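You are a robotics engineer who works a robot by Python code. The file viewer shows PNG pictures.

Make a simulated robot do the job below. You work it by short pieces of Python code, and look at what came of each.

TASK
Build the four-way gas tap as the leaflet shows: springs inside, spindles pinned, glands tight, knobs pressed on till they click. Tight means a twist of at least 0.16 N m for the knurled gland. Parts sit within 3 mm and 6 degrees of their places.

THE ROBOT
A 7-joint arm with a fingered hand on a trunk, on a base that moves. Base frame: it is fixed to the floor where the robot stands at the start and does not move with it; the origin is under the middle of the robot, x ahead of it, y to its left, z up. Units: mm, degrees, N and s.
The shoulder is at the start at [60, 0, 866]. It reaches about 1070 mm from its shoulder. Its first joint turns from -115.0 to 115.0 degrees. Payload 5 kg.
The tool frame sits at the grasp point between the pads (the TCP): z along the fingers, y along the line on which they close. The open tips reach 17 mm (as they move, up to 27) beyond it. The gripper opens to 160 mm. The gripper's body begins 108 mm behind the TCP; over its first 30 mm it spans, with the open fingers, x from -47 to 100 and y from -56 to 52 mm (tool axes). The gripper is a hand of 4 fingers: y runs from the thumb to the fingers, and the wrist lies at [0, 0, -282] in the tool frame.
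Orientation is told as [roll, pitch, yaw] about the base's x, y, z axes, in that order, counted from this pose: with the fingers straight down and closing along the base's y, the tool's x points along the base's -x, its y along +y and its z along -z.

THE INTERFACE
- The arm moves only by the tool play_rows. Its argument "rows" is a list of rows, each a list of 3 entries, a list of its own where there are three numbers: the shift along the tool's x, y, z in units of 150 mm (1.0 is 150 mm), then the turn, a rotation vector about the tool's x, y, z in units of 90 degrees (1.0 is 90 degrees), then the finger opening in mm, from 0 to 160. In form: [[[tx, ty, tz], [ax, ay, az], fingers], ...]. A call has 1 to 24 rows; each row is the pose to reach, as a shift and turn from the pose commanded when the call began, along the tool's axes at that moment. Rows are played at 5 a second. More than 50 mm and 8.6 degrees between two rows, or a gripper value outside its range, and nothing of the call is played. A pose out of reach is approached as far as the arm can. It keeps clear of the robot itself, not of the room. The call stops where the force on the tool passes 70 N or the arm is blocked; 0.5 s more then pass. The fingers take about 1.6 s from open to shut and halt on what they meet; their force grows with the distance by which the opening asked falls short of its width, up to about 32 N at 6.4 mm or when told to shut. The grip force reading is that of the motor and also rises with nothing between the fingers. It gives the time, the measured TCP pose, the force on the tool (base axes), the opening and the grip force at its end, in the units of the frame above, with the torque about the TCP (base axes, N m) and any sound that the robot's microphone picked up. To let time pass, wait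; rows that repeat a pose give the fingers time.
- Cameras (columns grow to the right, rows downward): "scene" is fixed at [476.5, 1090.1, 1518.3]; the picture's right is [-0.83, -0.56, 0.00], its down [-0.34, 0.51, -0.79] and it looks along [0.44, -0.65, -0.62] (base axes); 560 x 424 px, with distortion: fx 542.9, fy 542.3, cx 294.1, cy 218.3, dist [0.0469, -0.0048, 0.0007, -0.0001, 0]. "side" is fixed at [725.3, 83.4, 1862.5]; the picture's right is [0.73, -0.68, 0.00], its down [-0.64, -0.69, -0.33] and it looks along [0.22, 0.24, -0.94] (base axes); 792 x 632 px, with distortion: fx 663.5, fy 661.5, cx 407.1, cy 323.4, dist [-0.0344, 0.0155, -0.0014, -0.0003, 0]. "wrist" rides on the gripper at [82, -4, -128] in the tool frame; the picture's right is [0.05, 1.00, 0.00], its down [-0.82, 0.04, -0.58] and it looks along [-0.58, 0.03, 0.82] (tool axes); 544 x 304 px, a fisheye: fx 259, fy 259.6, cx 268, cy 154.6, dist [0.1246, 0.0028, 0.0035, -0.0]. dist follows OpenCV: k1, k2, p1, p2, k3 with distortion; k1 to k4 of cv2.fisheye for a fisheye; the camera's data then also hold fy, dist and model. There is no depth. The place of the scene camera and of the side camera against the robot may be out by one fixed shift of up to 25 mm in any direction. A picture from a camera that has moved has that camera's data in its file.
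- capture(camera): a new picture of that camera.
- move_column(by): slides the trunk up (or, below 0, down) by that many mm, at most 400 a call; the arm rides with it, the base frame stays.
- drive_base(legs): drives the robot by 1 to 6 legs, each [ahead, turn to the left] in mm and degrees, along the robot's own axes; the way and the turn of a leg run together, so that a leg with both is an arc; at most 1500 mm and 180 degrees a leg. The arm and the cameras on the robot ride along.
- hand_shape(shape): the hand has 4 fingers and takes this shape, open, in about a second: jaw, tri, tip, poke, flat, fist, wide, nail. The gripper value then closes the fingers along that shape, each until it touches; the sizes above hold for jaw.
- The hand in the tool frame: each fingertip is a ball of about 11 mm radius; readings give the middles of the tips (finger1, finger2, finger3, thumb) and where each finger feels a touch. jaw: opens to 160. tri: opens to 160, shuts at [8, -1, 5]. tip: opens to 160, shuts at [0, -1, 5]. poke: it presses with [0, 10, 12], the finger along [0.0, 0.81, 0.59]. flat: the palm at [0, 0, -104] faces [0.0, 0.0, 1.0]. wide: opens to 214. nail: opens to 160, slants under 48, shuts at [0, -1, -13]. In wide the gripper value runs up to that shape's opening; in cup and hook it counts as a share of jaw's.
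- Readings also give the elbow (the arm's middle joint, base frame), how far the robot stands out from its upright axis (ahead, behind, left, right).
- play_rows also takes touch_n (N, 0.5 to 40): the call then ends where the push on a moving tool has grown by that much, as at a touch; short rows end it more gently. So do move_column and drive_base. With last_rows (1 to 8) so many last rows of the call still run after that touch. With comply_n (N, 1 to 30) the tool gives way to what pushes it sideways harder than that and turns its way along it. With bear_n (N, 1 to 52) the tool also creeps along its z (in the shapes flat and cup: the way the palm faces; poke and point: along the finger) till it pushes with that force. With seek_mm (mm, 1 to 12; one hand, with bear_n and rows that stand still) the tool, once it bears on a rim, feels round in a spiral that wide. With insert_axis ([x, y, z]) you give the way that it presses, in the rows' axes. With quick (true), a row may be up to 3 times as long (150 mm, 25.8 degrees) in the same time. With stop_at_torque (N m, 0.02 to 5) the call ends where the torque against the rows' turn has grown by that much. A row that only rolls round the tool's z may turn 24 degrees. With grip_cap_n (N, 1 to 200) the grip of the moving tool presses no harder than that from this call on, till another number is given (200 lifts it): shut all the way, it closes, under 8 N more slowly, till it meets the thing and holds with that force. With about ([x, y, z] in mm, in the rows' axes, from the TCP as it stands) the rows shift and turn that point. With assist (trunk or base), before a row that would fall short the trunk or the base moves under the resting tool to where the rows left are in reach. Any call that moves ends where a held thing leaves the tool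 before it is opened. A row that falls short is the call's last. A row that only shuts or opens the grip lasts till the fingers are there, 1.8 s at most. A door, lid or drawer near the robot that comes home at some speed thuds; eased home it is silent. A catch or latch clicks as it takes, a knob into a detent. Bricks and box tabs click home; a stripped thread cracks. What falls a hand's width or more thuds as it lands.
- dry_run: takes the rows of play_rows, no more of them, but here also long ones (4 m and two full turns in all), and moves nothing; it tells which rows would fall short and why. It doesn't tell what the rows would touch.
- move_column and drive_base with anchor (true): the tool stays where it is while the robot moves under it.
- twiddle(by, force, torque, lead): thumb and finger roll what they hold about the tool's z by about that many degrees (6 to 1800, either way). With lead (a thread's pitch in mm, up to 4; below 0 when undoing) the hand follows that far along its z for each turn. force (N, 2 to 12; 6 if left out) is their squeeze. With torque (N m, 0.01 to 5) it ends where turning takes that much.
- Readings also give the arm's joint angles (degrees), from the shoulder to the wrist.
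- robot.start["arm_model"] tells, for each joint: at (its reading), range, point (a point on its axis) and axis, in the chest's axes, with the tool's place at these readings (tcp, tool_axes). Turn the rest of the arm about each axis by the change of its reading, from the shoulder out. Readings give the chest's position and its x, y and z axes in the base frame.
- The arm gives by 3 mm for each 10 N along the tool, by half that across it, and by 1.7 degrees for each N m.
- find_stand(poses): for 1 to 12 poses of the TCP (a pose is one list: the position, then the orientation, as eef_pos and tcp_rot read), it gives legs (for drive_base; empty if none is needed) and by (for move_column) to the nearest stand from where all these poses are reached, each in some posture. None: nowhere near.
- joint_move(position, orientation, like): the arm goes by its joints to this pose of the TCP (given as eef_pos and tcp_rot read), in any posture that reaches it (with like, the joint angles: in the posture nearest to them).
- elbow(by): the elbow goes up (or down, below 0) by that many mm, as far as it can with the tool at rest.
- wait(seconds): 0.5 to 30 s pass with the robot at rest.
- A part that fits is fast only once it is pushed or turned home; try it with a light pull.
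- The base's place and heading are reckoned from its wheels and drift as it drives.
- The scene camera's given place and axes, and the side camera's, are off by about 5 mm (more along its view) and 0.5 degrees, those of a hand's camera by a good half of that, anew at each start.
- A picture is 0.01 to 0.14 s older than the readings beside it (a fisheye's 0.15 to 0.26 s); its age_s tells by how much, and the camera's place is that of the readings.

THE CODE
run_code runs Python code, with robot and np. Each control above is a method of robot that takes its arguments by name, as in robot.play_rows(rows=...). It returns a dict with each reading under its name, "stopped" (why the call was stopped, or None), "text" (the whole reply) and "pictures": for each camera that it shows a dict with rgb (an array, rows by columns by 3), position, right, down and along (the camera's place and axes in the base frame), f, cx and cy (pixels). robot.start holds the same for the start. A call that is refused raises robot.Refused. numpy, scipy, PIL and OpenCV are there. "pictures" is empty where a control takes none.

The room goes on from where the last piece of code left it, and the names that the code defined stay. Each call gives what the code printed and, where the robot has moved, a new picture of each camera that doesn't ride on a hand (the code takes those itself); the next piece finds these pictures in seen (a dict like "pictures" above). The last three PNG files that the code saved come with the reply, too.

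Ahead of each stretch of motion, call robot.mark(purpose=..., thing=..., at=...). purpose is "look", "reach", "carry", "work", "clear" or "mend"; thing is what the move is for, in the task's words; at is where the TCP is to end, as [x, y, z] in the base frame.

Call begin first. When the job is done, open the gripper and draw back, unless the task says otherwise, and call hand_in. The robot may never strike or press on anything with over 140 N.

Request:
begin()

```text
The code runs in /workdir/runs/start0.
clock: 0.0
eef_pos: [605.6, 124.5, 1081.2]
tcp_rot: [0.0, 0.0, -0.1]
force: [-1.1, -0.1, 1.0]
moment: [0.0, 0.01, -0.03]
grip_width: 159.8
finger_force: 0.1
shape: jaw
fingertips: [[29.8, 89.8, 7.1], [-0.2, 90.5, 7.2], [-29.5, 90.4, 6.9], [-0.5, -93.0, 4.6]]
joint angles: [-7.7, 25.2, 9.9, 46.3, -58.1, 139.5, -128.4]
elbow: [258.3, 35.4, 1200.2]
trunk travel left (down, up): [-475.0, 515.0]
robot x, y, heading: [2.3, -3.5, 0.0]
stands out: [671.0, 302.0, 345.0, 345.0]
chest position: [0.3, 1.5, 865.7]
chest axes: [[1.0, 0.0, -0.0001], [0.0, 1.0, -0.0001], [0.0001, 0.0001, 1.0]]
at 0 s; pictures: scene, side
```

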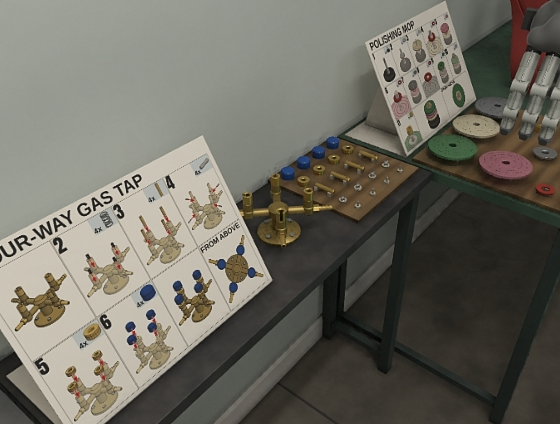

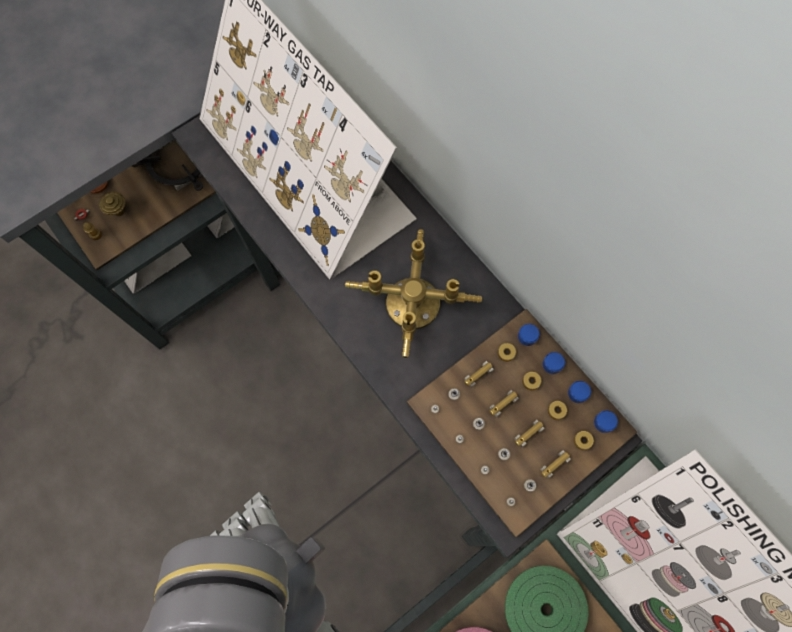

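```python
import numpy as np, cv2, os, json
from PIL import Image
print(os.getcwd())
print({k:(v if k!='pictures' else None) for k,v in robot.start.items()})
P=robot.start['pictures']
for k,v in P.items():
    print(k,{a:b for a,b in v.items() if a!='rgb'})
def save(name,rgb,box=None,s=1):
    im=Image.fromarray(rgb)
    if box: im=im.crop(box)
    im=im.resize((int(im.width*s),int(im.height*s)),Image.LANCZOS)
    im.save(name)
save('a.png',P['scene']['rgb'],(0,125,290,424),4)
save('b.png',P['side']['rgb'],(190,0,420,290),4)
save('c.png',P['side']['rgb'],(330,210,650,550),4)
```

```text
/workdir/runs/start0
{'stopped': None, 'text': 'clock: 0.0\neef_pos: [605.6, 124.5, 1081.2]\ntcp_rot: [0.0, 0.0, -0.1]\nforce: [-1.1, -0.1, 1.0]\nmoment: [0.0, 0.01, -0.03]\ngrip_width: 159.8\nfinger_force: 0.1\nshape: jaw\nfingertips: [[29.8, 89.8, 7.1], [-0.2, 90.5, 7.2], [-29.5, 90.4, 6.9], [-0.5, -93.0, 4.6]]\njoint angles: [-7.7, 25.2, 9.9, 46.3, -58.1, 139.5, -128.4]\nelbow: [258.3, 35.4, 1200.2]\ntrunk travel left (down, up): [-475.0, 515.0]\nrobot x, y, heading: [2.3, -3.5, 0.0]\nstands out: [671.0, 302.0, 345.0, 345.0]\nchest position: [0.3, 1.5, 865.7]\nchest axes: [[1.0, 0.0, -0.0001], [0.0, 1.0, -0.0001], [0.0001, 0.0001, 1.0]]', 'clock': 0.0, 'eef_pos': [605.6, 124.5, 1081.2], 'tcp_rot': [0.0, 0.0, -0.1], 'force': [-1.1, -0.1, 1.0], 'moment': [0.0, 0.01, -0.03], 'grip_width': 159.8, 'finger_force': 0.1, 'shape': 'jaw', 'fingertips': [[29.8, 89.8, 7.1], [-0.2, 90.5, 7.2], [-29.5, 90.4, 6.9], [-0.5, -93.0, 4.6]], 'joint angles': [-7.7, 25.2, 9.9, 46.3, -58.1, 139.5, -128.4], 'elbow': [258.3, 35.4, 1200.2], 'trunk travel left (down, up)': [-475.0, 515.0], 'robot x, y, heading': [2.3, -3.5, 0.0], 'stands out': [671.0, 302.0, 345.0, 345.0], 'chest position': [0.3, 1.5, 865.7], 'chest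 axes': [[1.0, 0.0, -0.0001], [0.0, 1.0, -0.0001], [0.0001, 0.0001, 1.0]], 'pictures': None, 'arm_model': {'at': [-7.69, 25.24, 9.92, 46.33, -58.06, 139.55, -128.38], 'range': [[-112.0, 112.0], [-18.0, 155.0], [-147.0, 147.0], [2.0, 147.0], [-164.0, 164.0], [-164.0, 164.0], [-172.0, 172.0]], 'point': [[59.9, -0.1, -99.9], [59.9, -0.1, 0.1], [109.0, 6.5, 105.1], [257.4, 33.4, 333.4], [361.0, 58.5, 411.1], [605.2, 125.0, 496.9], [605.3, 125.1, 426.9]], 'axis': [[0.0001, 0.0001, -1.0], [-0.1338, 0.991, 0.0001], [0.4225, 0.057, 0.9046], [-0.2862, 0.9553, 0.0735], [0.9138, 0.2491, 0.3208], [0.5377, 0.679, -0.4998], [0.0004, 0.0003, -1.0]], 'slides': [False, False, False, False, False, False, False], 'tcp': [605.3, 125.1, 215.2], 'tool_axes': [[-1.0, 0.0, -0.0004], [0.0, 1.0, 0.0003], [0.0004, 0.0003, -1.0]]}}
scene {'position': array([ 476.5, 1090.1, 1518.3]), 'right': array([-0.8308, -0.5565,  0.    ]), 'down': array([-0.3432,  0.5123, -0.7872]), 'along': array([ 0.4381, -0.654 , -0.6167]), 'f': 542.9, 'cx': 294.1, 'cy': 218.3, 'fy': 542.3, 'dist': array([ 0.0469, -0.0048,  0.0007, -0.0001,  0.    ]), 'model': 'radial', 'age_s': 0.038}
wrist {'position': array([ 523.3,  122.3, 1207.9]), 'right': array([-5.200e-02,  9.987e-01, -3.000e-04]), 'down': array([0.8158, 0.0426, 0.5769]), 'along': array([ 0.5761,  0.0298, -0.8168]), 'f': 259.0, 'cx': 268.0, 'cy': 154.6, 'fy': 259.6, 'dist': array([ 0.1246,  0.0028,  0.0035, -0.    ]), 'model': 'fisheye', 'age_s': 0.23}
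side {'position': array([ 725.3,   83.4, 1862.5]), 'right': array([ 0.7316, -0.6818,  0.    ]), 'down': array([-0.6442, -0.6913, -0.3271]), 'along': array([ 0.223 ,  0.2393, -0.945 ]), 'f': 663.5, 'cx': 407.1, 'cy': 323.4, 'fy': 661.5, 'dist': array([-0.0344,  0.0155, -0.0014, -0.0003,  0.    ]), 'model': 'radial', 'age_s': 0.038}
at 0 s; pictures: a.png, b.png, c.png
```

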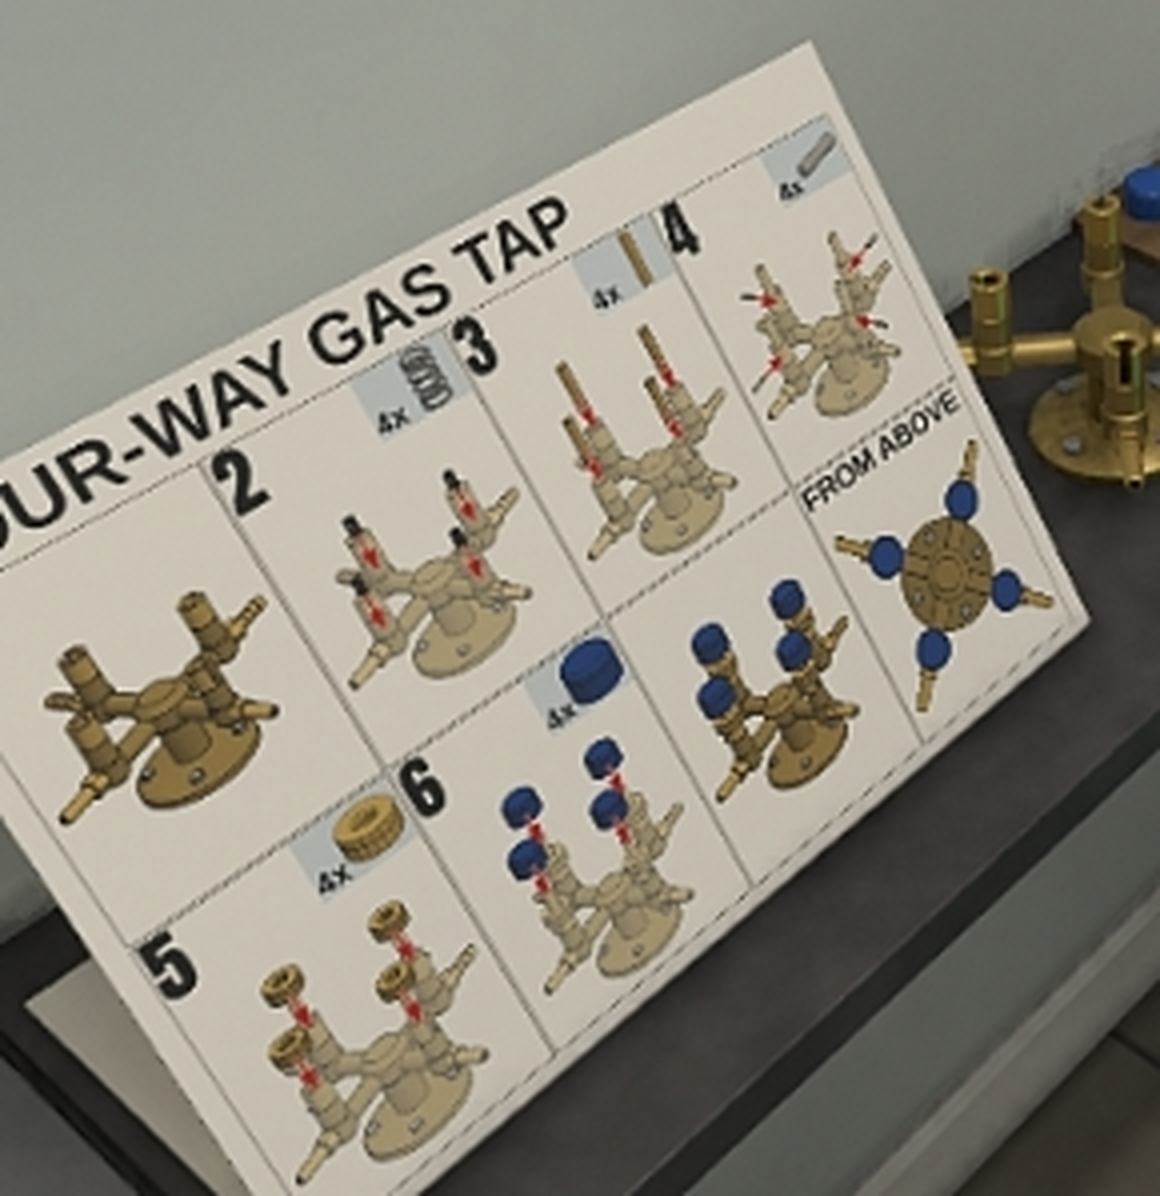

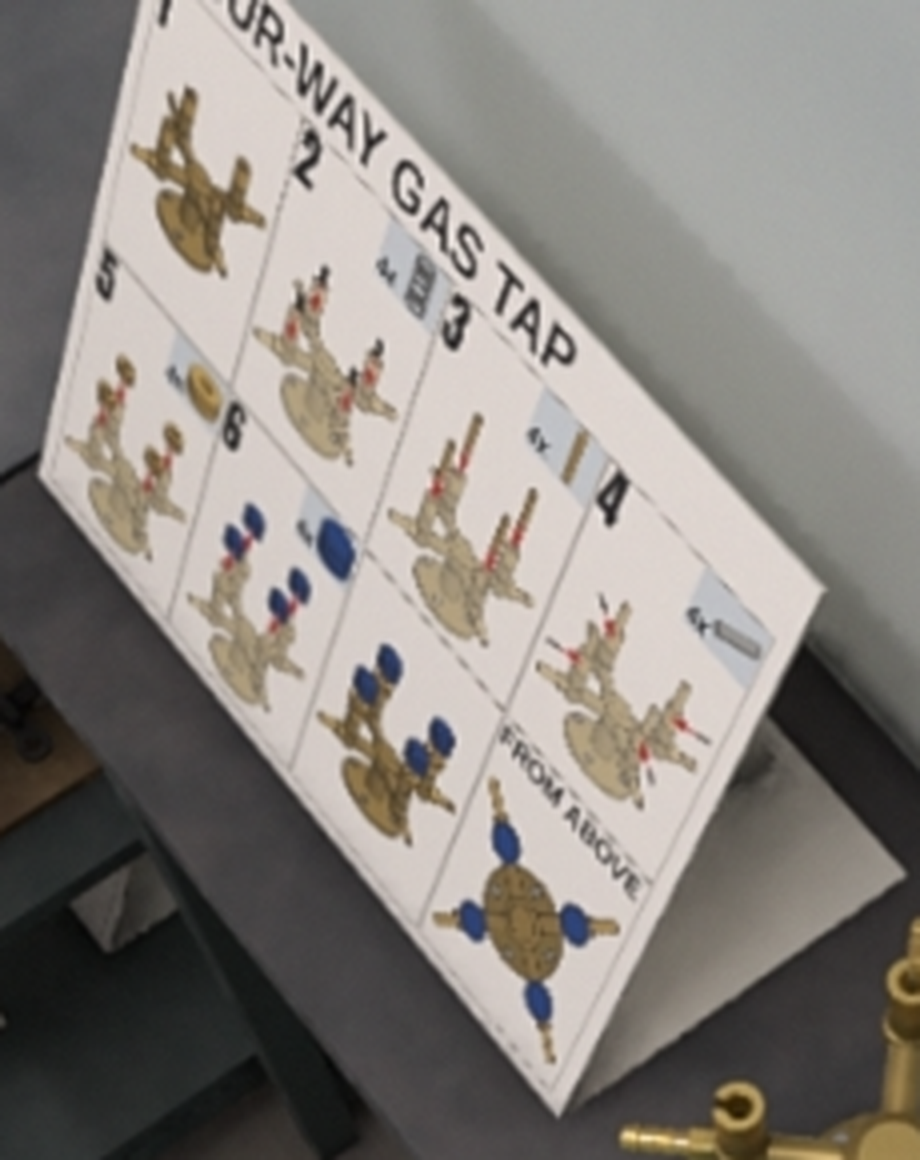

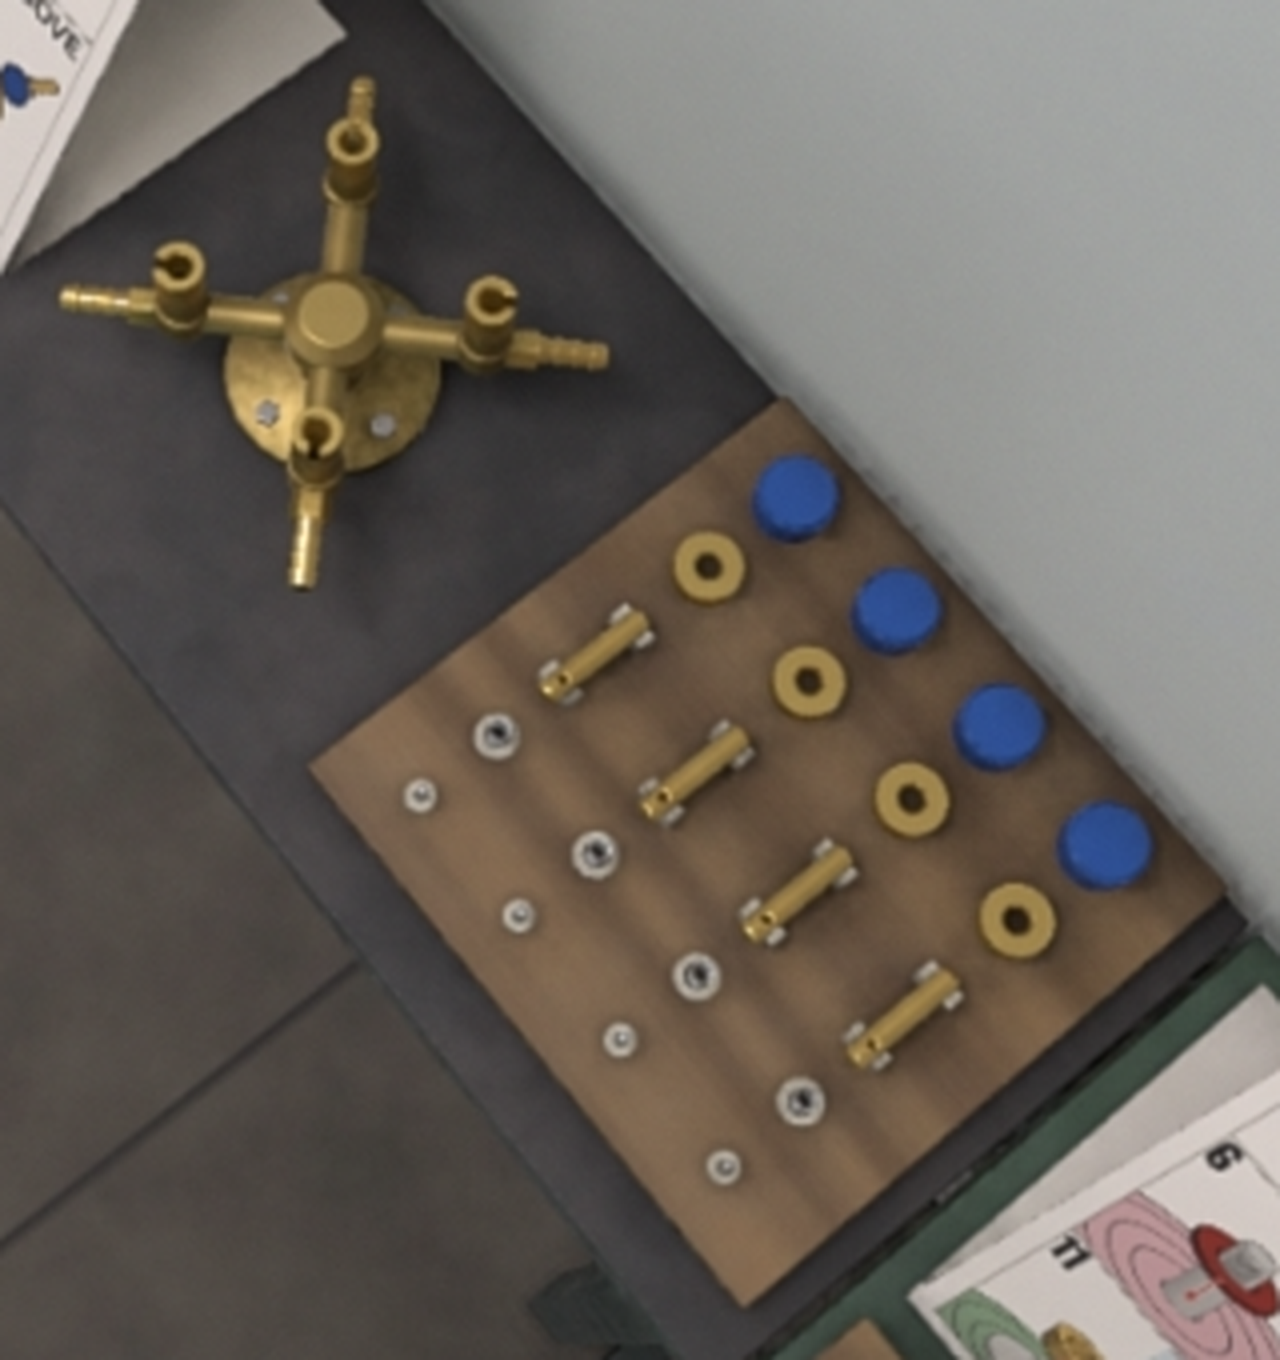

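```python
r=robot.capture(camera='scene')
print(r['text'])
def avgcap(cam,n=8):
    L=[robot.capture(camera=cam)['pictures'][cam] for i in range(n)]
    p=dict(L[-1]); p['rgb']=np.clip(np.mean([l['rgb'].astype(float) for l in L],0)+.5,0,255).astype(np.uint8)
    return p
S0=avgcap('scene'); D0=avgcap('side'); W0=avgcap('wrist',4)
save('a.png',S0['rgb'],(230,125,430,265),7)
save('b.png',W0['rgb'],None,2.5)
save('c.png',S0['rgb'],(150,150,245,260),10)
print(robot.capture(camera='scene')['text'])
```

```text
taken
taken
at 0 s; pictures: a.png, b.png, c.png
```

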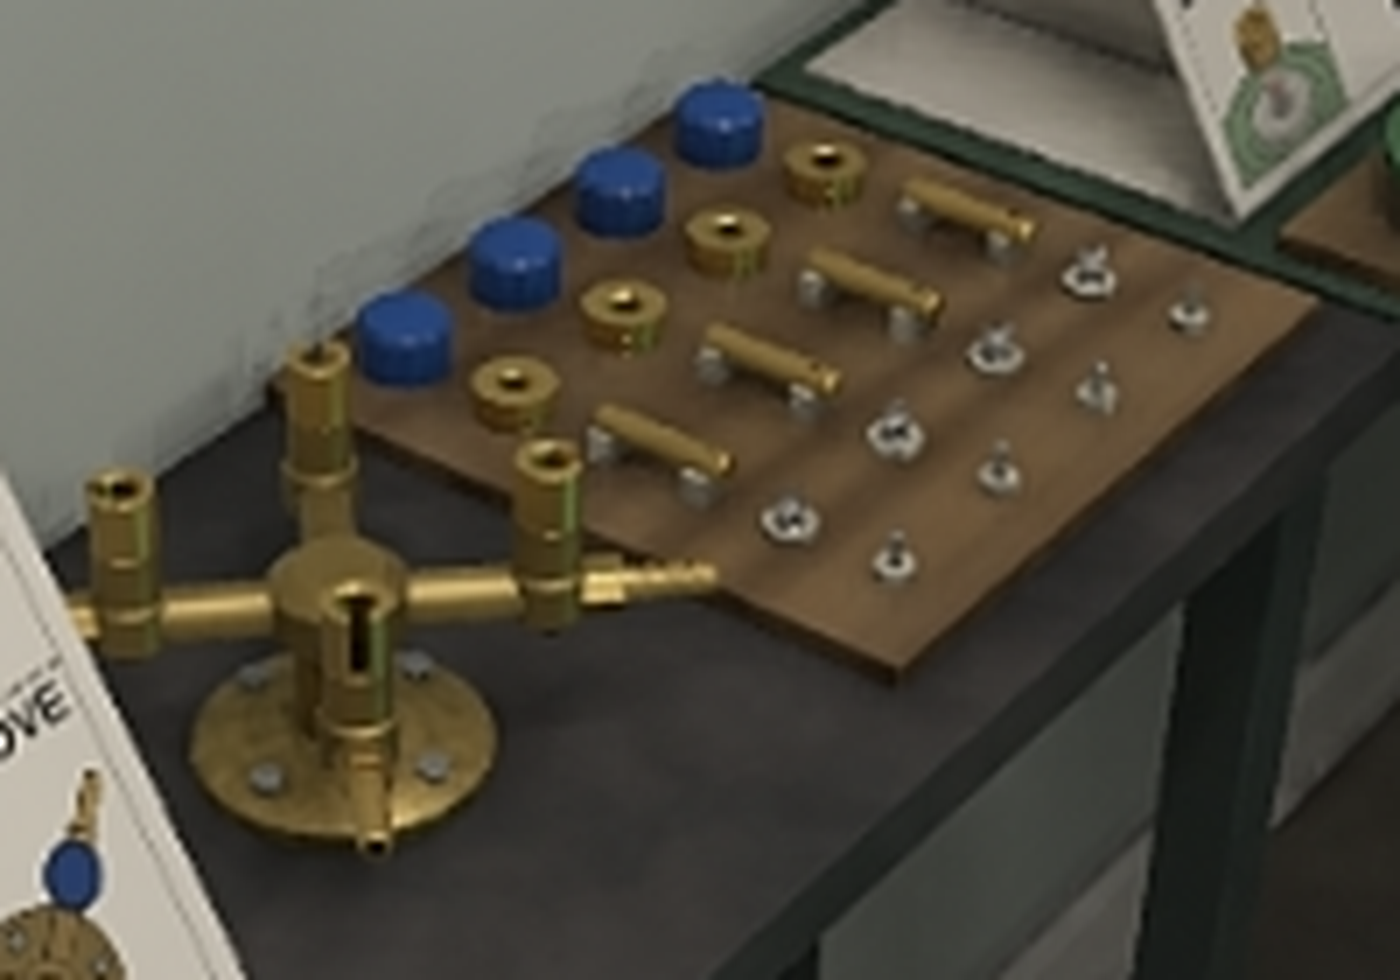

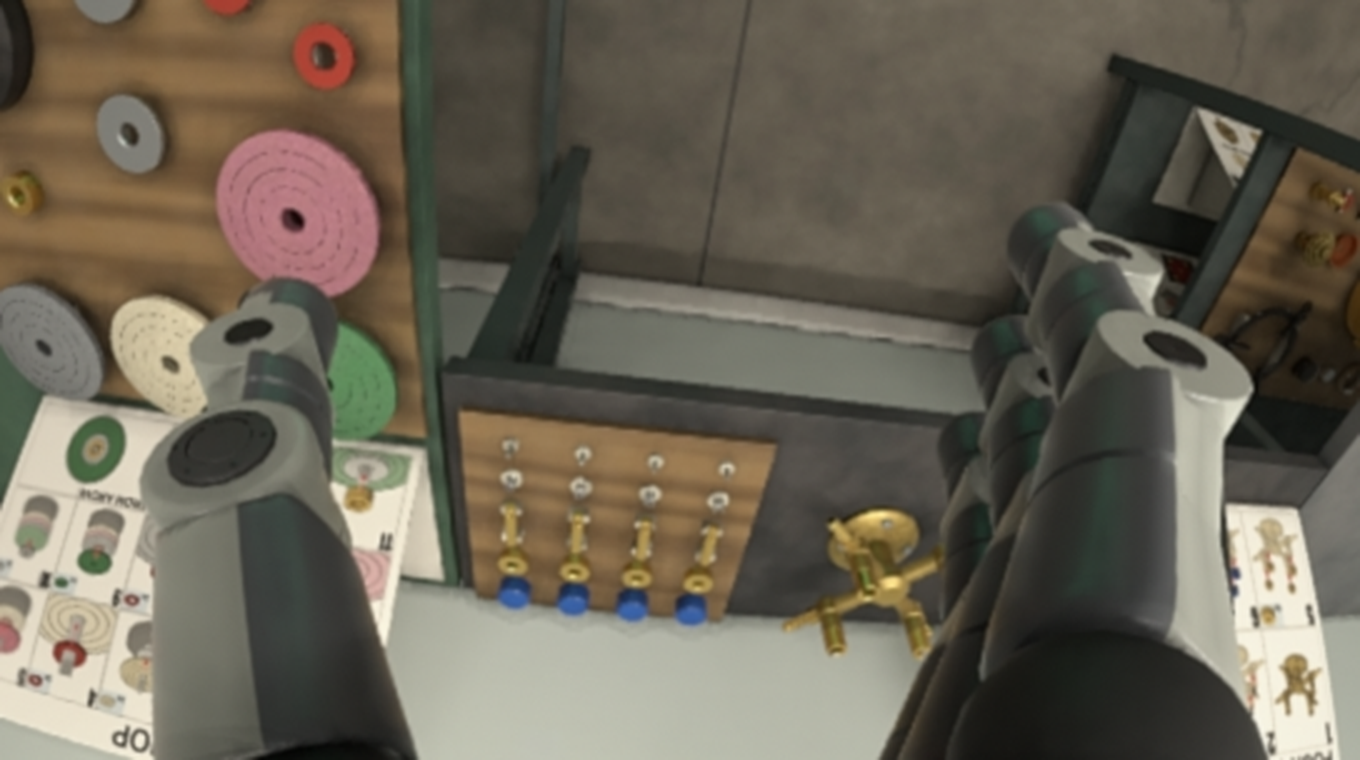

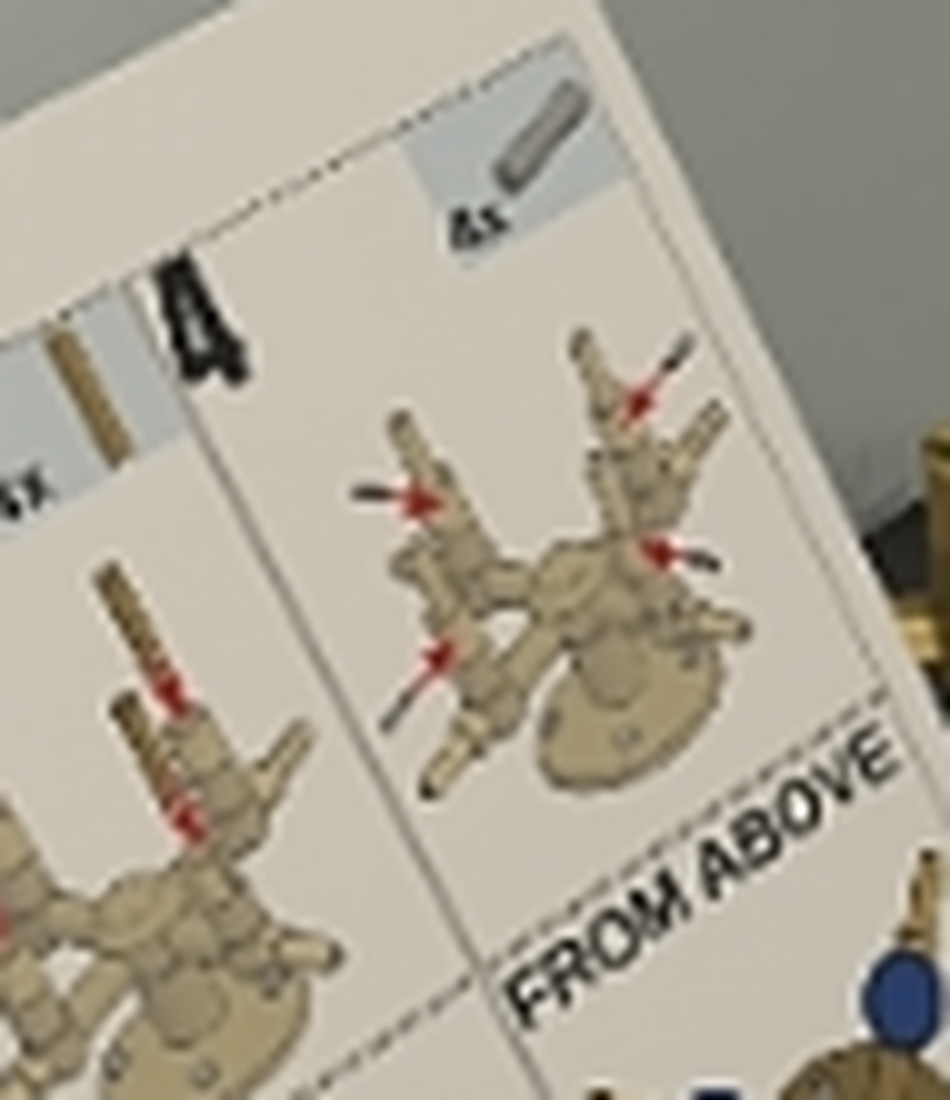

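```python
from scipy.spatial.transform import Rotation as Rot
from scipy.optimize import least_squares
np.set_printoptions(precision=2,suppress=True,linewidth=160)
def camR(p): return np.array([p['right'],p['down'],p['along']])
def proj(p,X):
    X=np.atleast_2d(np.array(X,float)); c=(X-p['position'])@camR(p).T
    x=c[:,0]/c[:,2]; y=c[:,1]/c[:,2]; d=p['dist']
    if p['model']=='fisheye':
        rr=np.hypot(c[:,0],c[:,1]); th=np.arctan2(rr,c[:,2])
        td=th*(1+d[0]*th**2+d[1]*th**4+d[2]*th**6+d[3]*th**8)
        xd=c[:,0]/np.maximum(rr,1e-9)*td; yd=c[:,1]/np.maximum(rr,1e-9)*td
    else:
        r2=x*x+y*y; k=1+d[0]*r2+d[1]*r2**2+d[4]*r2**3
        xd=x*k+2*d[2]*x*y+d[3]*(r2+2*x*x); yd=y*k+d[2]*(r2+2*y*y)+2*d[3]*x*y
    return np.stack([p['f']*xd+p['cx'],p['fy']*yd+p['cy']],1)
def ray(p,uv):
    uv=np.atleast_2d(np.array(uv,float)); K=np.array([[p['f'],0,p['cx']],[0,p['fy'],p['cy']],[0,0,1]])
    if p['model']=='fisheye':
        xd=(uv[:,0]-p['cx'])/p['f']; yd=(uv[:,1]-p['cy'])/p['fy']; td=np.hypot(xd,yd); th=td.copy(); d=p['dist']
        for i in range(20):
            f=th*(1+d[0]*th**2+d[1]*th**4+d[2]*th**6+d[3]*th**8)-td
            th-=f/(1+3*d[0]*th**2+5*d[1]*th**4+7*d[2]*th**6+9*d[3]*th**8)
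        v=np.stack([xd/np.maximum(td,1e-9)*np.sin(th),yd/np.maximum(td,1e-9)*np.sin(th),np.cos(th)],1)
    else:
        n=cv2.undistortPoints(uv.reshape(-1,1,2),K,np.array(p['dist'])).reshape(-1,2); v=np.c_[n,np.ones(len(n))]
    v=v@camR(p); return v/np.linalg.norm(v,axis=1,keepdims=True)
def onz(p,uv,z):
    v=ray(p,uv); return p['position']+v*((z-p['position'][2])/v[:,2])[:,None]
def tri(obs):
    A=np.zeros((3,3)); b=np.zeros(3)
    for p,uv in obs:
        v=ray(p,uv)[0]; M=np.eye(3)-np.outer(v,v); A+=M; b+=M@p['position']
    X=np.linalg.solve(A,b)
    return X,[ (proj(p,X)[0]-uv) for p,uv in obs]
def un(px,box,s): return np.array([(px[0]+.5)/s-.5+box[0],(px[1]+.5)/s-.5+box[1]])
sc=lambda *px: un(px,(230,125),7); sd=lambda *px: un(px,(330,210),4); wr=lambda *px: un(px,(0,0),2.5)
pts={
'postL':(sd(179,266),sc(357,600),None),
'postFar':(sd(353,142),sc(120,488),wr(921,652)),
'postR':(sd(491,300),sc(320,358),wr(837,650)),
'postNear':(sd(317,431),sc(549,457),None),
'hub':(sd(332,314),sc(338,570),wr(889,592)),
'knob1':(sd(797,491),sc(404,318),wr(691,613)),
'knob4':(sd(1108,842),sc(718,103),wr(514,597)),
'gl1':(sd(709,566),sc(515,378),wr(698,583)),
'gl4':(sd(1017,919),sc(826,160),wr(513,566)),
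'sph1':(sd(496,736),sc(790,518),wr(718,500)),
'sph4':(sd(801,1101),sc(1089,275),wr(511,479)),
'pinh1':(sd(420,795),sc(894,560),wr(727,469)),
'pinh4':(sd(723,1166),sc(1189,314),wr(510,447)),
'bc1':(sd(310,767),sc(898,668),wr(777,442)),
'bc2':(sd(745,1305),sc(1320,298),wr(461,409)),
'bc3':(sd(784,397),sc(268,385),wr(722,618)),
'nozL':(sd(62,297),sc(375,847),None),
'nozNear':(sd(302,585),sc(718,574),None),
}
for k,(a,b,c) in pts.items():
    X,e=tri([(D0,a),(S0,b)]); s=f'{k} {X} {e}'
    if c is not None:
        X2,e=tri([(D0,a),(S0,b),(W0,c)]); s+=f' | {X2} {e}'
    print(s)
```

```text
postL [964.03 419.77 892.34] [array([-1.81,  3.83]), array([-3.21, -1.38])]
postFar [1051.78  412.34  891.15] [array([-1.73,  4.06]), array([-3.2 , -1.53])] | [1057.98  404.25  880.28] [array([4.36, 7.88]), array([-2.84, -0.06]), array([4.56, 1.2 ])]
postR [1044.25  325.27  890.28] [array([-1.95,  4.26]), array([-3.2 , -1.47])] | [1049.54  316.52  880.44] [array([3.89, 8.21]), array([-2.71, -0.25]), array([4.57, 1.17])]
postNear [957.28 332.32 891.27] [array([-1.77,  3.56]), array([-2.84, -1.14])]
hub [1003.97  373.56  857.43] [array([-1.82,  3.86]), array([-3.11, -1.35])] | [1009.12  365.11  845.32] [array([3.93, 8.09]), array([-2.64,  0.49]), array([4.55, 1.76])]
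knob1 [1102.98  196.22  813.64] [array([-1.93,  4.05]), array([-2.85, -1.28])] | [1107.95  185.48  801.24] [array([3.48, 8.84]), array([-1.97,  0.42]), array([4.23, 1.97])]
knob4 [1088.53    9.37  811.89] [array([-1.74,  3.48]), array([-2.23, -0.87])] | [1091.39   -1.9   802.05] [array([2.94, 8.44]), array([-1.12,  0.33]), array([4.07, 1.89])]
gl1 [1055.14  199.37  808.21] [array([-1.81,  3.68]), array([-2.67, -1.11])] | [1059.42  189.01  797.08] [array([3.49, 8.23]), array([-1.81,  0.22]), array([4.35, 1.63])]
gl4 [1040.63   13.07  805.09] [array([-1.89,  3.68]), array([-2.43, -0.88])] | [1042.89    2.19  797.31] [array([2.87, 8.42]), array([-1.28, -0.31]), array([4.48, 1.28])]
sph1 [942.46 209.26 800.95] [array([-1.75,  3.27]), array([-2.55, -0.89])] | [945.56 198.75 790.  ] [array([3.62, 8.06]), array([-1.66,  0.31]), array([4.95, 1.67])]
sph4 [928.13  22.88 799.47] [array([-1.74,  3.2 ]), array([-2.24, -0.65])] | [929.11  11.66 791.31] [array([2.94, 8.52]), array([-0.9,  0. ]), array([5.16, 1.82])]
pinh1 [902.72 212.66 802.44] [array([-1.77,  3.19]), array([-2.55, -0.83])] | [905.33 202.37 791.74] [array([3.51, 7.97]), array([-1.68,  0.35]), array([5.07, 1.71])]
pinh4 [888.06  26.51 799.36] [array([-1.76,  3.16]), array([-2.27, -0.61])] | [888.82  15.47 792.47] [array([3. , 8.4]), array([-0.93, -0.37]), array([5.57, 1.41])]
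bc1 [879.05 252.62 795.47] [array([-1.8 ,  3.17]), array([-2.64, -0.85])] | [881.16 243.16 783.62] [array([3.07, 7.94]), array([-1.77,  0.86]), array([4.67, 2.3 ])]
bc2 [857.53 -16.12 793.88] [array([-1.84,  3.26]), array([-2.32, -0.55])] | [857.05 -26.18 786.75] [array([1.9, 8.5]), array([-0.86,  0.11]), array([4.9 , 2.29])]
bc3 [1136.25  231.25  793.88] [array([-2.03,  4.38]), array([-3.13, -1.47])] | [1141.3   222.06  782.62] [array([2.75, 8.38]), array([-2.41, -0.  ]), array([3.57, 1.55])]
nozL [931.32 458.7  846.54] [array([-1.68,  3.4 ]), array([-3.06, -1.24])]
nozNear [918.62 300.35 845.59] [array([-2.1 ,  3.92]), array([-3.21, -1.18])]
at 0 s; pictures: none, as the robot has not moved
```

```python
def adj(p,dx,dr):
    q=dict(p); R=Rot.from_rotvec(np.radians(dr)).as_matrix()
    q['position']=p['position']+dx
    for k in('right','down','along'): q[k]=R@p[k]
    return q
extra={'pink':(None,np.array([505.5,162.]),wr(292,218)),
 'green':(np.array([546.5,609.]),np.array([453.5,146.5]),wr(330,385)),
 'red':(None,np.array([545.,188.]),wr(323,56)),
 'grey':(None,np.array([545.5,152.]),wr(129,133)),
 'cream':(None,np.array([476.5,124.5]),wr(170,363)),
 'leafBR':(sd(3,275),un((1090,622),(0,125),4),None),
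 'leafTR':(un((825,590),(190,0),4),un((811,41),(0,125),4),None),
}
allp={**pts,**extra}
names=list(allp)
X0=np.array([tri([(p,u) for p,u in zip((D0,S0,W0),allp[k]) if u is not None])[0] for k in names])
def unpack(x):
    sh=x[:3]
    return [adj(D0,sh+x[3:6],x[6:9]),adj(S0,x[21:24]+x[9:12],x[12:15]),adj(W0,x[15:18],x[18:21])],x[24:].reshape(-1,3)
def res(x):
    C,X=unpack(x); r=[x[:3]/13,x[21:24]/13,x[3:6]/3,x[6:9]/.35,x[9:12]/3,x[12:15]/.35,x[15:18]/2,x[18:21]/.2]
    for k,Xk in zip(names,X):
        for c,u in zip(C,allp[k]):
            if u is not None: r.append((proj(c,Xk)[0]-u)/.4)
    return np.concatenate(r)
s=least_squares(res,np.r_[np.zeros(24),X0.ravel()],loss='soft_l1')
print(s.x[:24].reshape(-1,3), s.cost)
(D1,S1,W1),X=unpack(s.x)
for k,Xk in zip(names,X): print(k,Xk)
save('a.png',D0['rgb'],None,2); save('b.png',S0['rgb'],None,2.5)
```

```text
[[  2.23 -18.04  -4.04]
 [  0.12  -0.57  -0.21]
 [ -0.27   0.36  -0.05]
 [ -0.11   0.04   0.1 ]
 [  0.01  -0.07   0.03]
 [ -0.01   0.23   0.05]
 [  0.03  -0.07   0.01]
 [ -2.01   0.82   1.81]] 30.16275763824841
postL [969.1  402.13 876.91]
postFar [1058.2   394.72  876.01]
postR [1050.07  306.62  876.53]
postNear [961.79 313.39 876.76]
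hub [1009.44  355.35  841.35]
knob1 [1109.35  175.58  797.39]
knob4 [1093.54  -13.29  797.28]
gl1 [1060.56  178.81  792.71]
gl4 [1045.04   -9.38  792.32]
sph1 [946.24 188.45 785.53]
sph4 [931.01  -0.1  785.65]
pinh1 [905.9  191.97 787.21]
pinh4 [890.52   3.63 786.69]
bc1 [881.77 232.66 779.15]
bc2 [859.46 -39.27 779.48]
bc3 [1143.21  211.77  777.8 ]
nozL [935.92 441.5  829.59]
nozNear [922.85 280.94 830.23]
pink [ 676.55 -128.82  811.33]
green [ 815.08 -139.71  806.15]
red [572.77 -92.56 796.5 ]
grey [ 613.61 -258.57  796.  ]
cream [ 802.34 -284.21  808.02]
leafBR [933.77 486.56 774.86]
leafTR [1085.55  473.28 1041.12]
at 0 s; pictures: a.png, b.png
```

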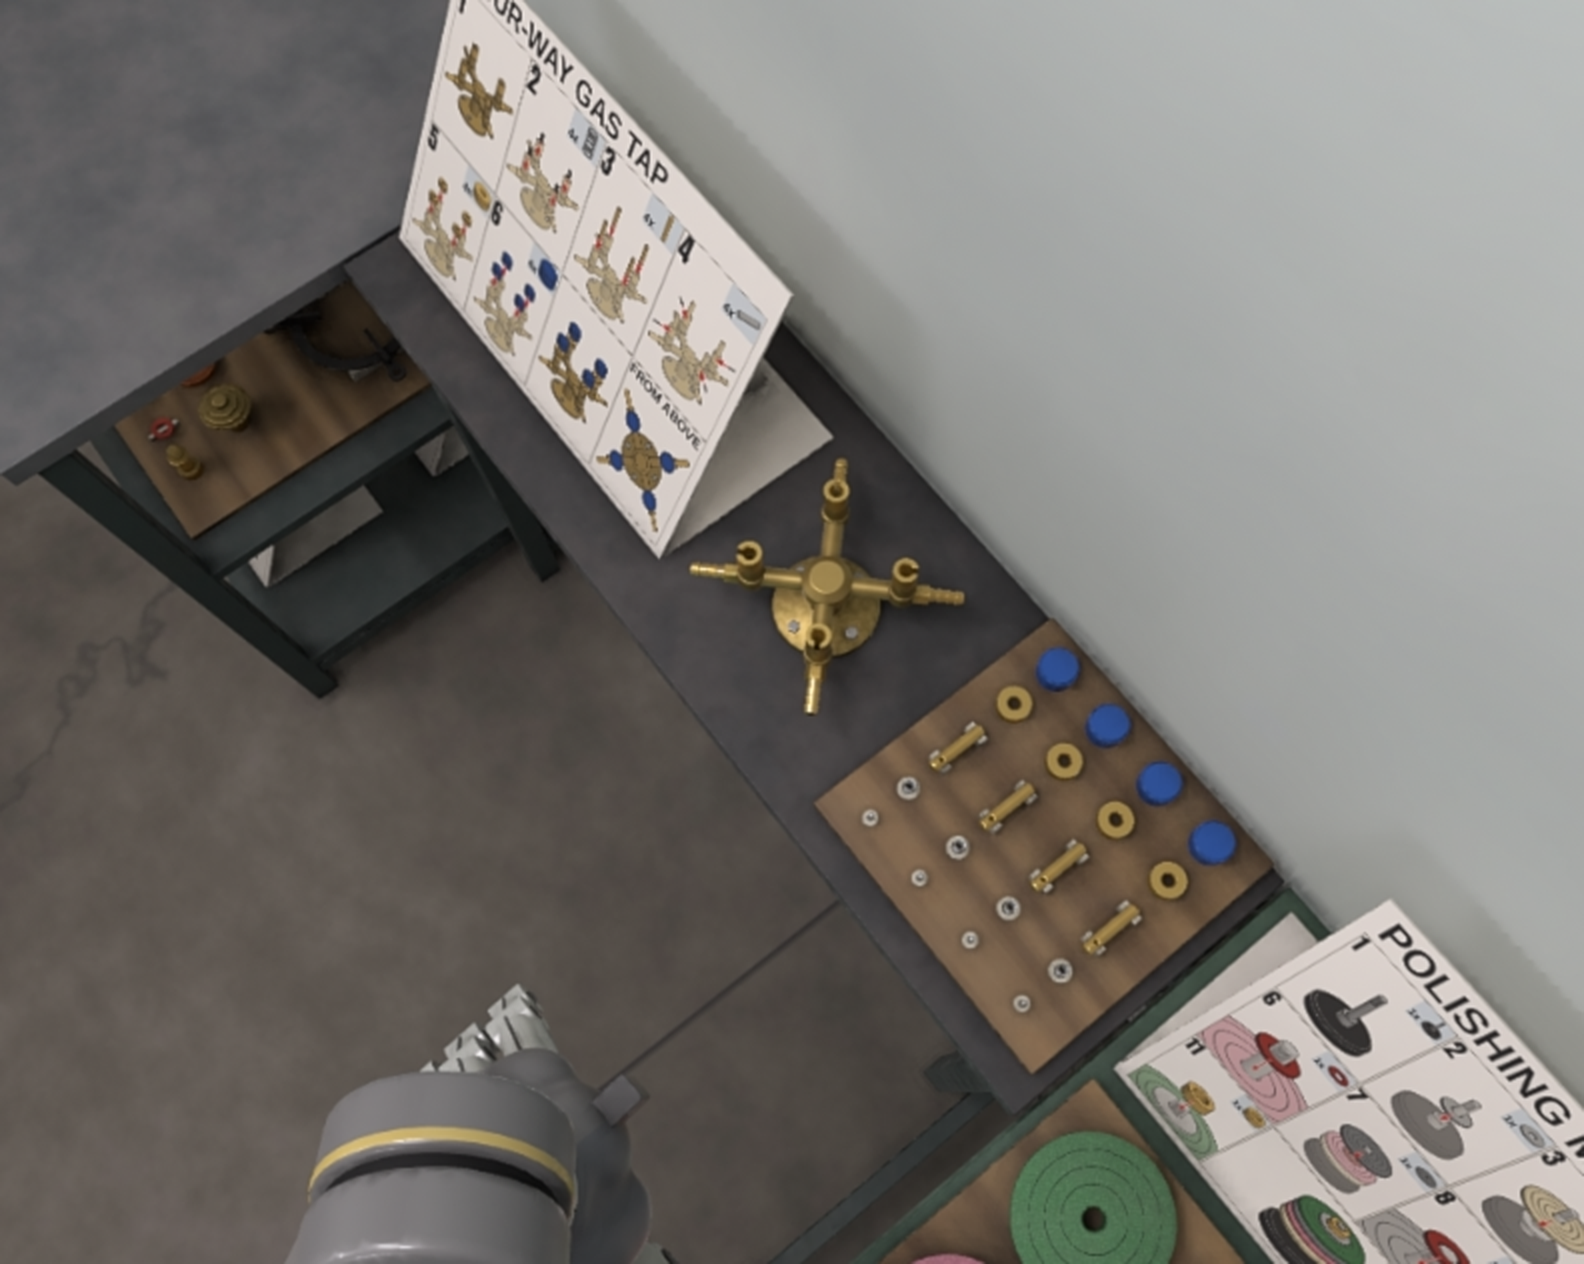

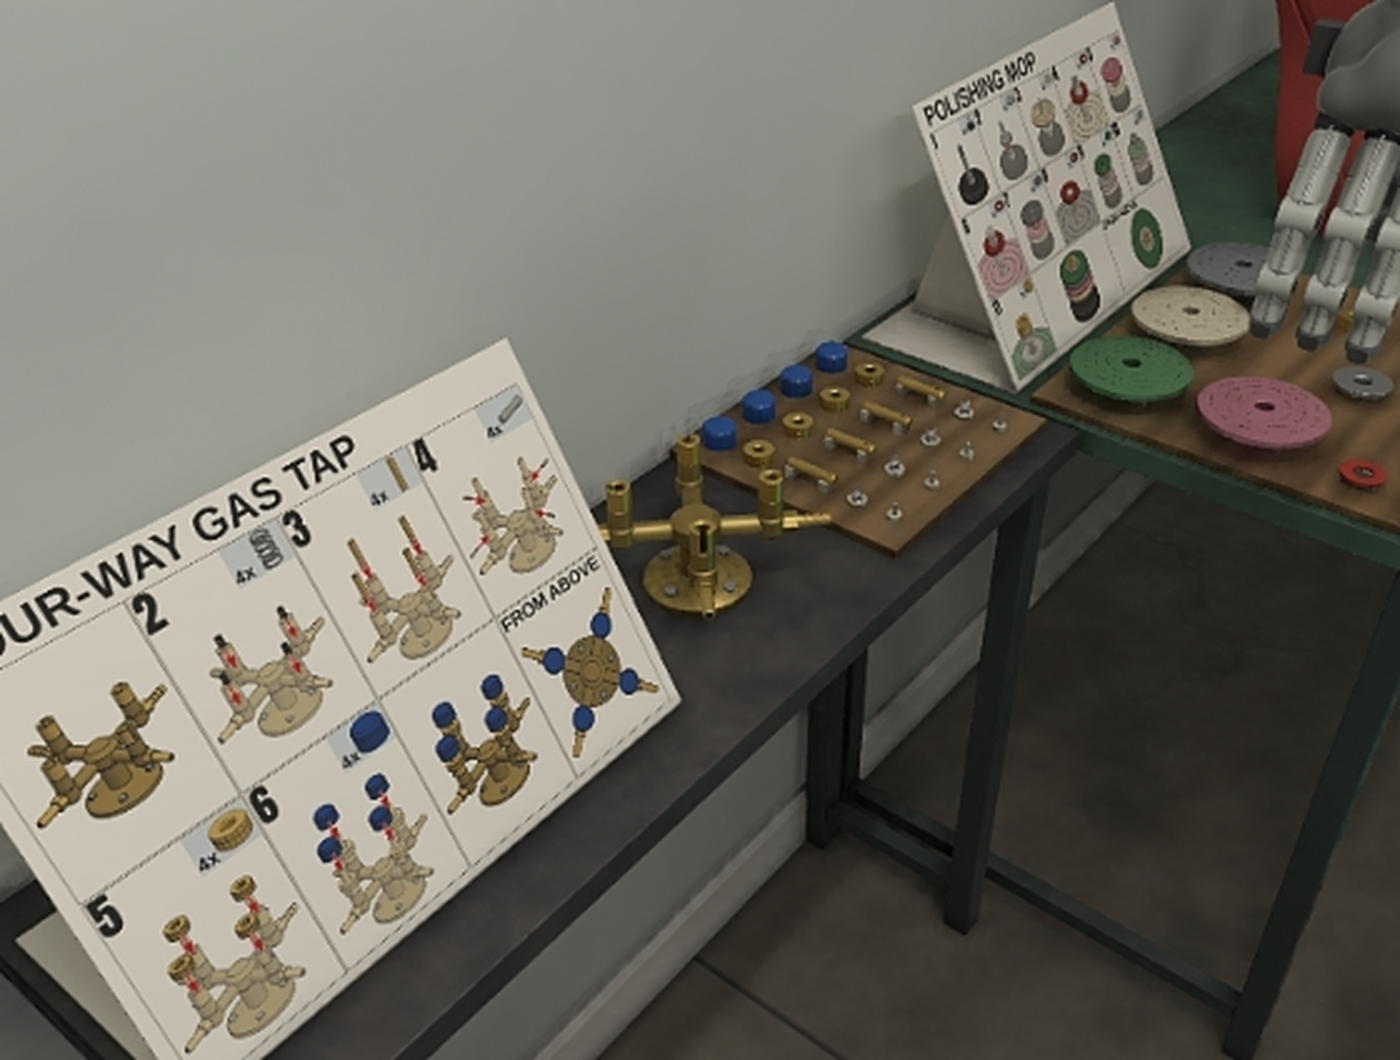

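```python
u=lambda x,y,s: un((x,y),(0,0),s)
print('green leg floor',onz(S1,u(1240,1055,2.5),0), 'dark leg',onz(S1,u(962,935,2.5),0), onz(S1,u(820,848,2.5),0))
print('green edge',onz(S1,[u(1400,548,2.5),u(1085,428,2.5),u(848,338,2.5)],775))
print('green edge wrist',onz(W1,[wr(428,0),wr(440,370),wr(462,585)],775))
print('green edge side',onz(D1,[u(860,1260,2),u(1288,885,2)],775))
print('dark table',onz(D1,[u(1012,1112,2),u(345,268,2),u(1282,880,2),u(790,325,2)],772))
print('left table corner',onz(D1,[u(5,470,2),u(395,228,2)],772),onz(D1,[u(5,470,2),u(395,228,2)],850))
print('left leg',onz(D1,[u(322,697,2),u(548,580,2)],0))
print('leaf', onz(D1,[u(660,557,2),u(400,237,2),u(832,437,2)],773))
print('mop leaf TL',tri([(D1,u(1391,900,2)),(S1,u(914,105,2.5))]),'BL',tri([(D1,u(1115,1068,2)),(S1,u(1016,388,2.5))]))
print('left corner',tri([(D1,u(5,470,2)),(W1,wr(1112,60))]))
AM=robot.start['arm_model']
q0=np.array(AM['at']); JP=np.array(AM['point']); JA=np.array(AM['axis']); JA/=np.linalg.norm(JA,axis=1,keepdims=True); JR=np.array(AM['range'])
T0=np.array(AM['tcp']); R0=Rot.from_matrix(np.array(AM['tool_axes']).T).as_matrix()
def fk(q,full=False):
    R=np.eye(3); t=np.zeros(3); P=[];A=[]
    for i in range(7):
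        P.append(R@JP[i]+t); A.append(R@JA[i])
        Ri=Rot.from_rotvec(JA[i]*np.radians(q[i]-q0[i])).as_matrix()
        t=R@(JP[i]-Ri@JP[i])+t; R=R@Ri
    if full: return R@T0+t,R@R0,np.array(P),np.array(A)
    return R@T0+t,R@R0
print(fk(np.zeros(7),True))
```

```text
green leg floor [[487.59 -27.72   0.  ]] dark leg [[843.25   6.3    0.  ]] [[1073.97  -13.09    0.  ]]
green edge [[ 518.86  -22.65  775.  ]
 [ 822.85  -52.97  775.  ]
 [1111.27  -79.73  775.  ]]
green edge wrist [[ 543.26  -27.5   775.  ]
 [ 821.99  -52.61  775.  ]
 [1107.75  -77.43  775.  ]]
green edge side [[ 668.64  -46.08  775.  ]
 [1118.04  -81.11  775.  ]]
dark table [[ 827.95  -50.03  772.  ]
 [ 909.92  924.87  772.  ]
 [1118.65  -75.43  772.  ]
 [1179.15  584.73  772.  ]]
left table corner [[551.94 965.07 772.  ]
 [972.88 928.37 772.  ]] [[564.56 900.42 850.  ]
 [955.27 866.36 850.  ]]
left leg [[572.97 961.68   0.  ]
 [933.45 877.62   0.  ]]
leaf [[ 934.24  488.7   773.  ]
 [ 969.91  915.87  773.  ]
 [1126.64  471.25  773.  ]]
mop leaf TL (array([1061.9 ,  -95.35, 1039.97]), [array([-0.  ,  0.05]), array([-0.04,  0.03])]) BL (array([910.13, -81.51, 777.39]), [array([ 0.22, -0.41]), array([0.24, 0.11])])
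left corner (array([ 603.43,   97.63, 1547.18]), [array([137.08, 459.99]), array([-324.04, 1459.09])])
(array([  59.98,   -0.05, 1061.74]), array([[ 0., -1., -0.],
       [ 1.,  0.,  0.],
       [-0., -0.,  1.]]), array([[ 59.9 ,  -0.1 , -99.9 ],
       [ 59.9 ,  -0.1 ,   0.1 ],
       [ 59.94,  -0.13, 116.2 ],
       [ 99.47,  -0.15, 386.95],
       [ 59.94,  -0.12, 512.8 ],
       [ 59.94,  -0.24, 780.04],
       [ 59.93,  -0.13, 850.04]]), array([[ 0.  ,  0.  , -1.  ],
       [ 0.  ,  1.  ,  0.  ],
       [-0.  , -0.  ,  1.  ],
       [ 0.  ,  1.  ,  0.  ],
       [-0.  , -0.  ,  1.  ],
       [ 0.  ,  0.87,  0.5 ],
       [-0.  ,  0.  ,  1.  ]]))
at 0 s; pictures: none, as the robot has not moved
```

```python
S0=avgcap('scene',24); D0=avgcap('side',24); S1['rgb']=S0['rgb']; D1['rgb']=D0['rgb']
def warp(p,o,ex,ey,w,h,s):
    xs,ys=np.meshgrid(np.arange(int(w*s))/s,np.arange(int(h*s))/s)
    X=np.array(o)+xs[...,None]*np.array(ex)+ys[...,None]*np.array(ey)
    uv=proj(p,X.reshape(-1,3)).reshape(xs.shape+(2,)).astype(np.float32)
    return cv2.remap(p['rgb'],uv[...,0],uv[...,1],cv2.INTER_LANCZOS4)
BR=np.array([933.8,486.6,774.9]);TR=np.array([1085.5,473.3,1041.1]);BL=np.array([969.9,915.9,774.9])
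ex=(BR-BL)/np.linalg.norm(BR-BL); ey=(BR-TR)/np.linalg.norm(BR-TR)
o=TR-ex*220+ey*35
a=warp(S1,o,ex,ey,220,140,6); b=warp(D1,o,ex,ey,220,140,6)
Image.fromarray(np.vstack([a,b])).save('a.png')
RX=np.array([np.cos(np.radians(-4.9)),np.sin(np.radians(-4.9)),0]); RY=np.array([-RX[1],RX[0],0]); RZ=np.array([0,0,1.])
o=np.array([885,225,793.])
Image.fromarray(warp(D1,o,RX,-RY,260,130,6)).save('b.png')
save('c.png',S0['rgb'],(300,145,410,215),13)
```

```text
at 0 s; pictures: a.png, b.png, c.png
```

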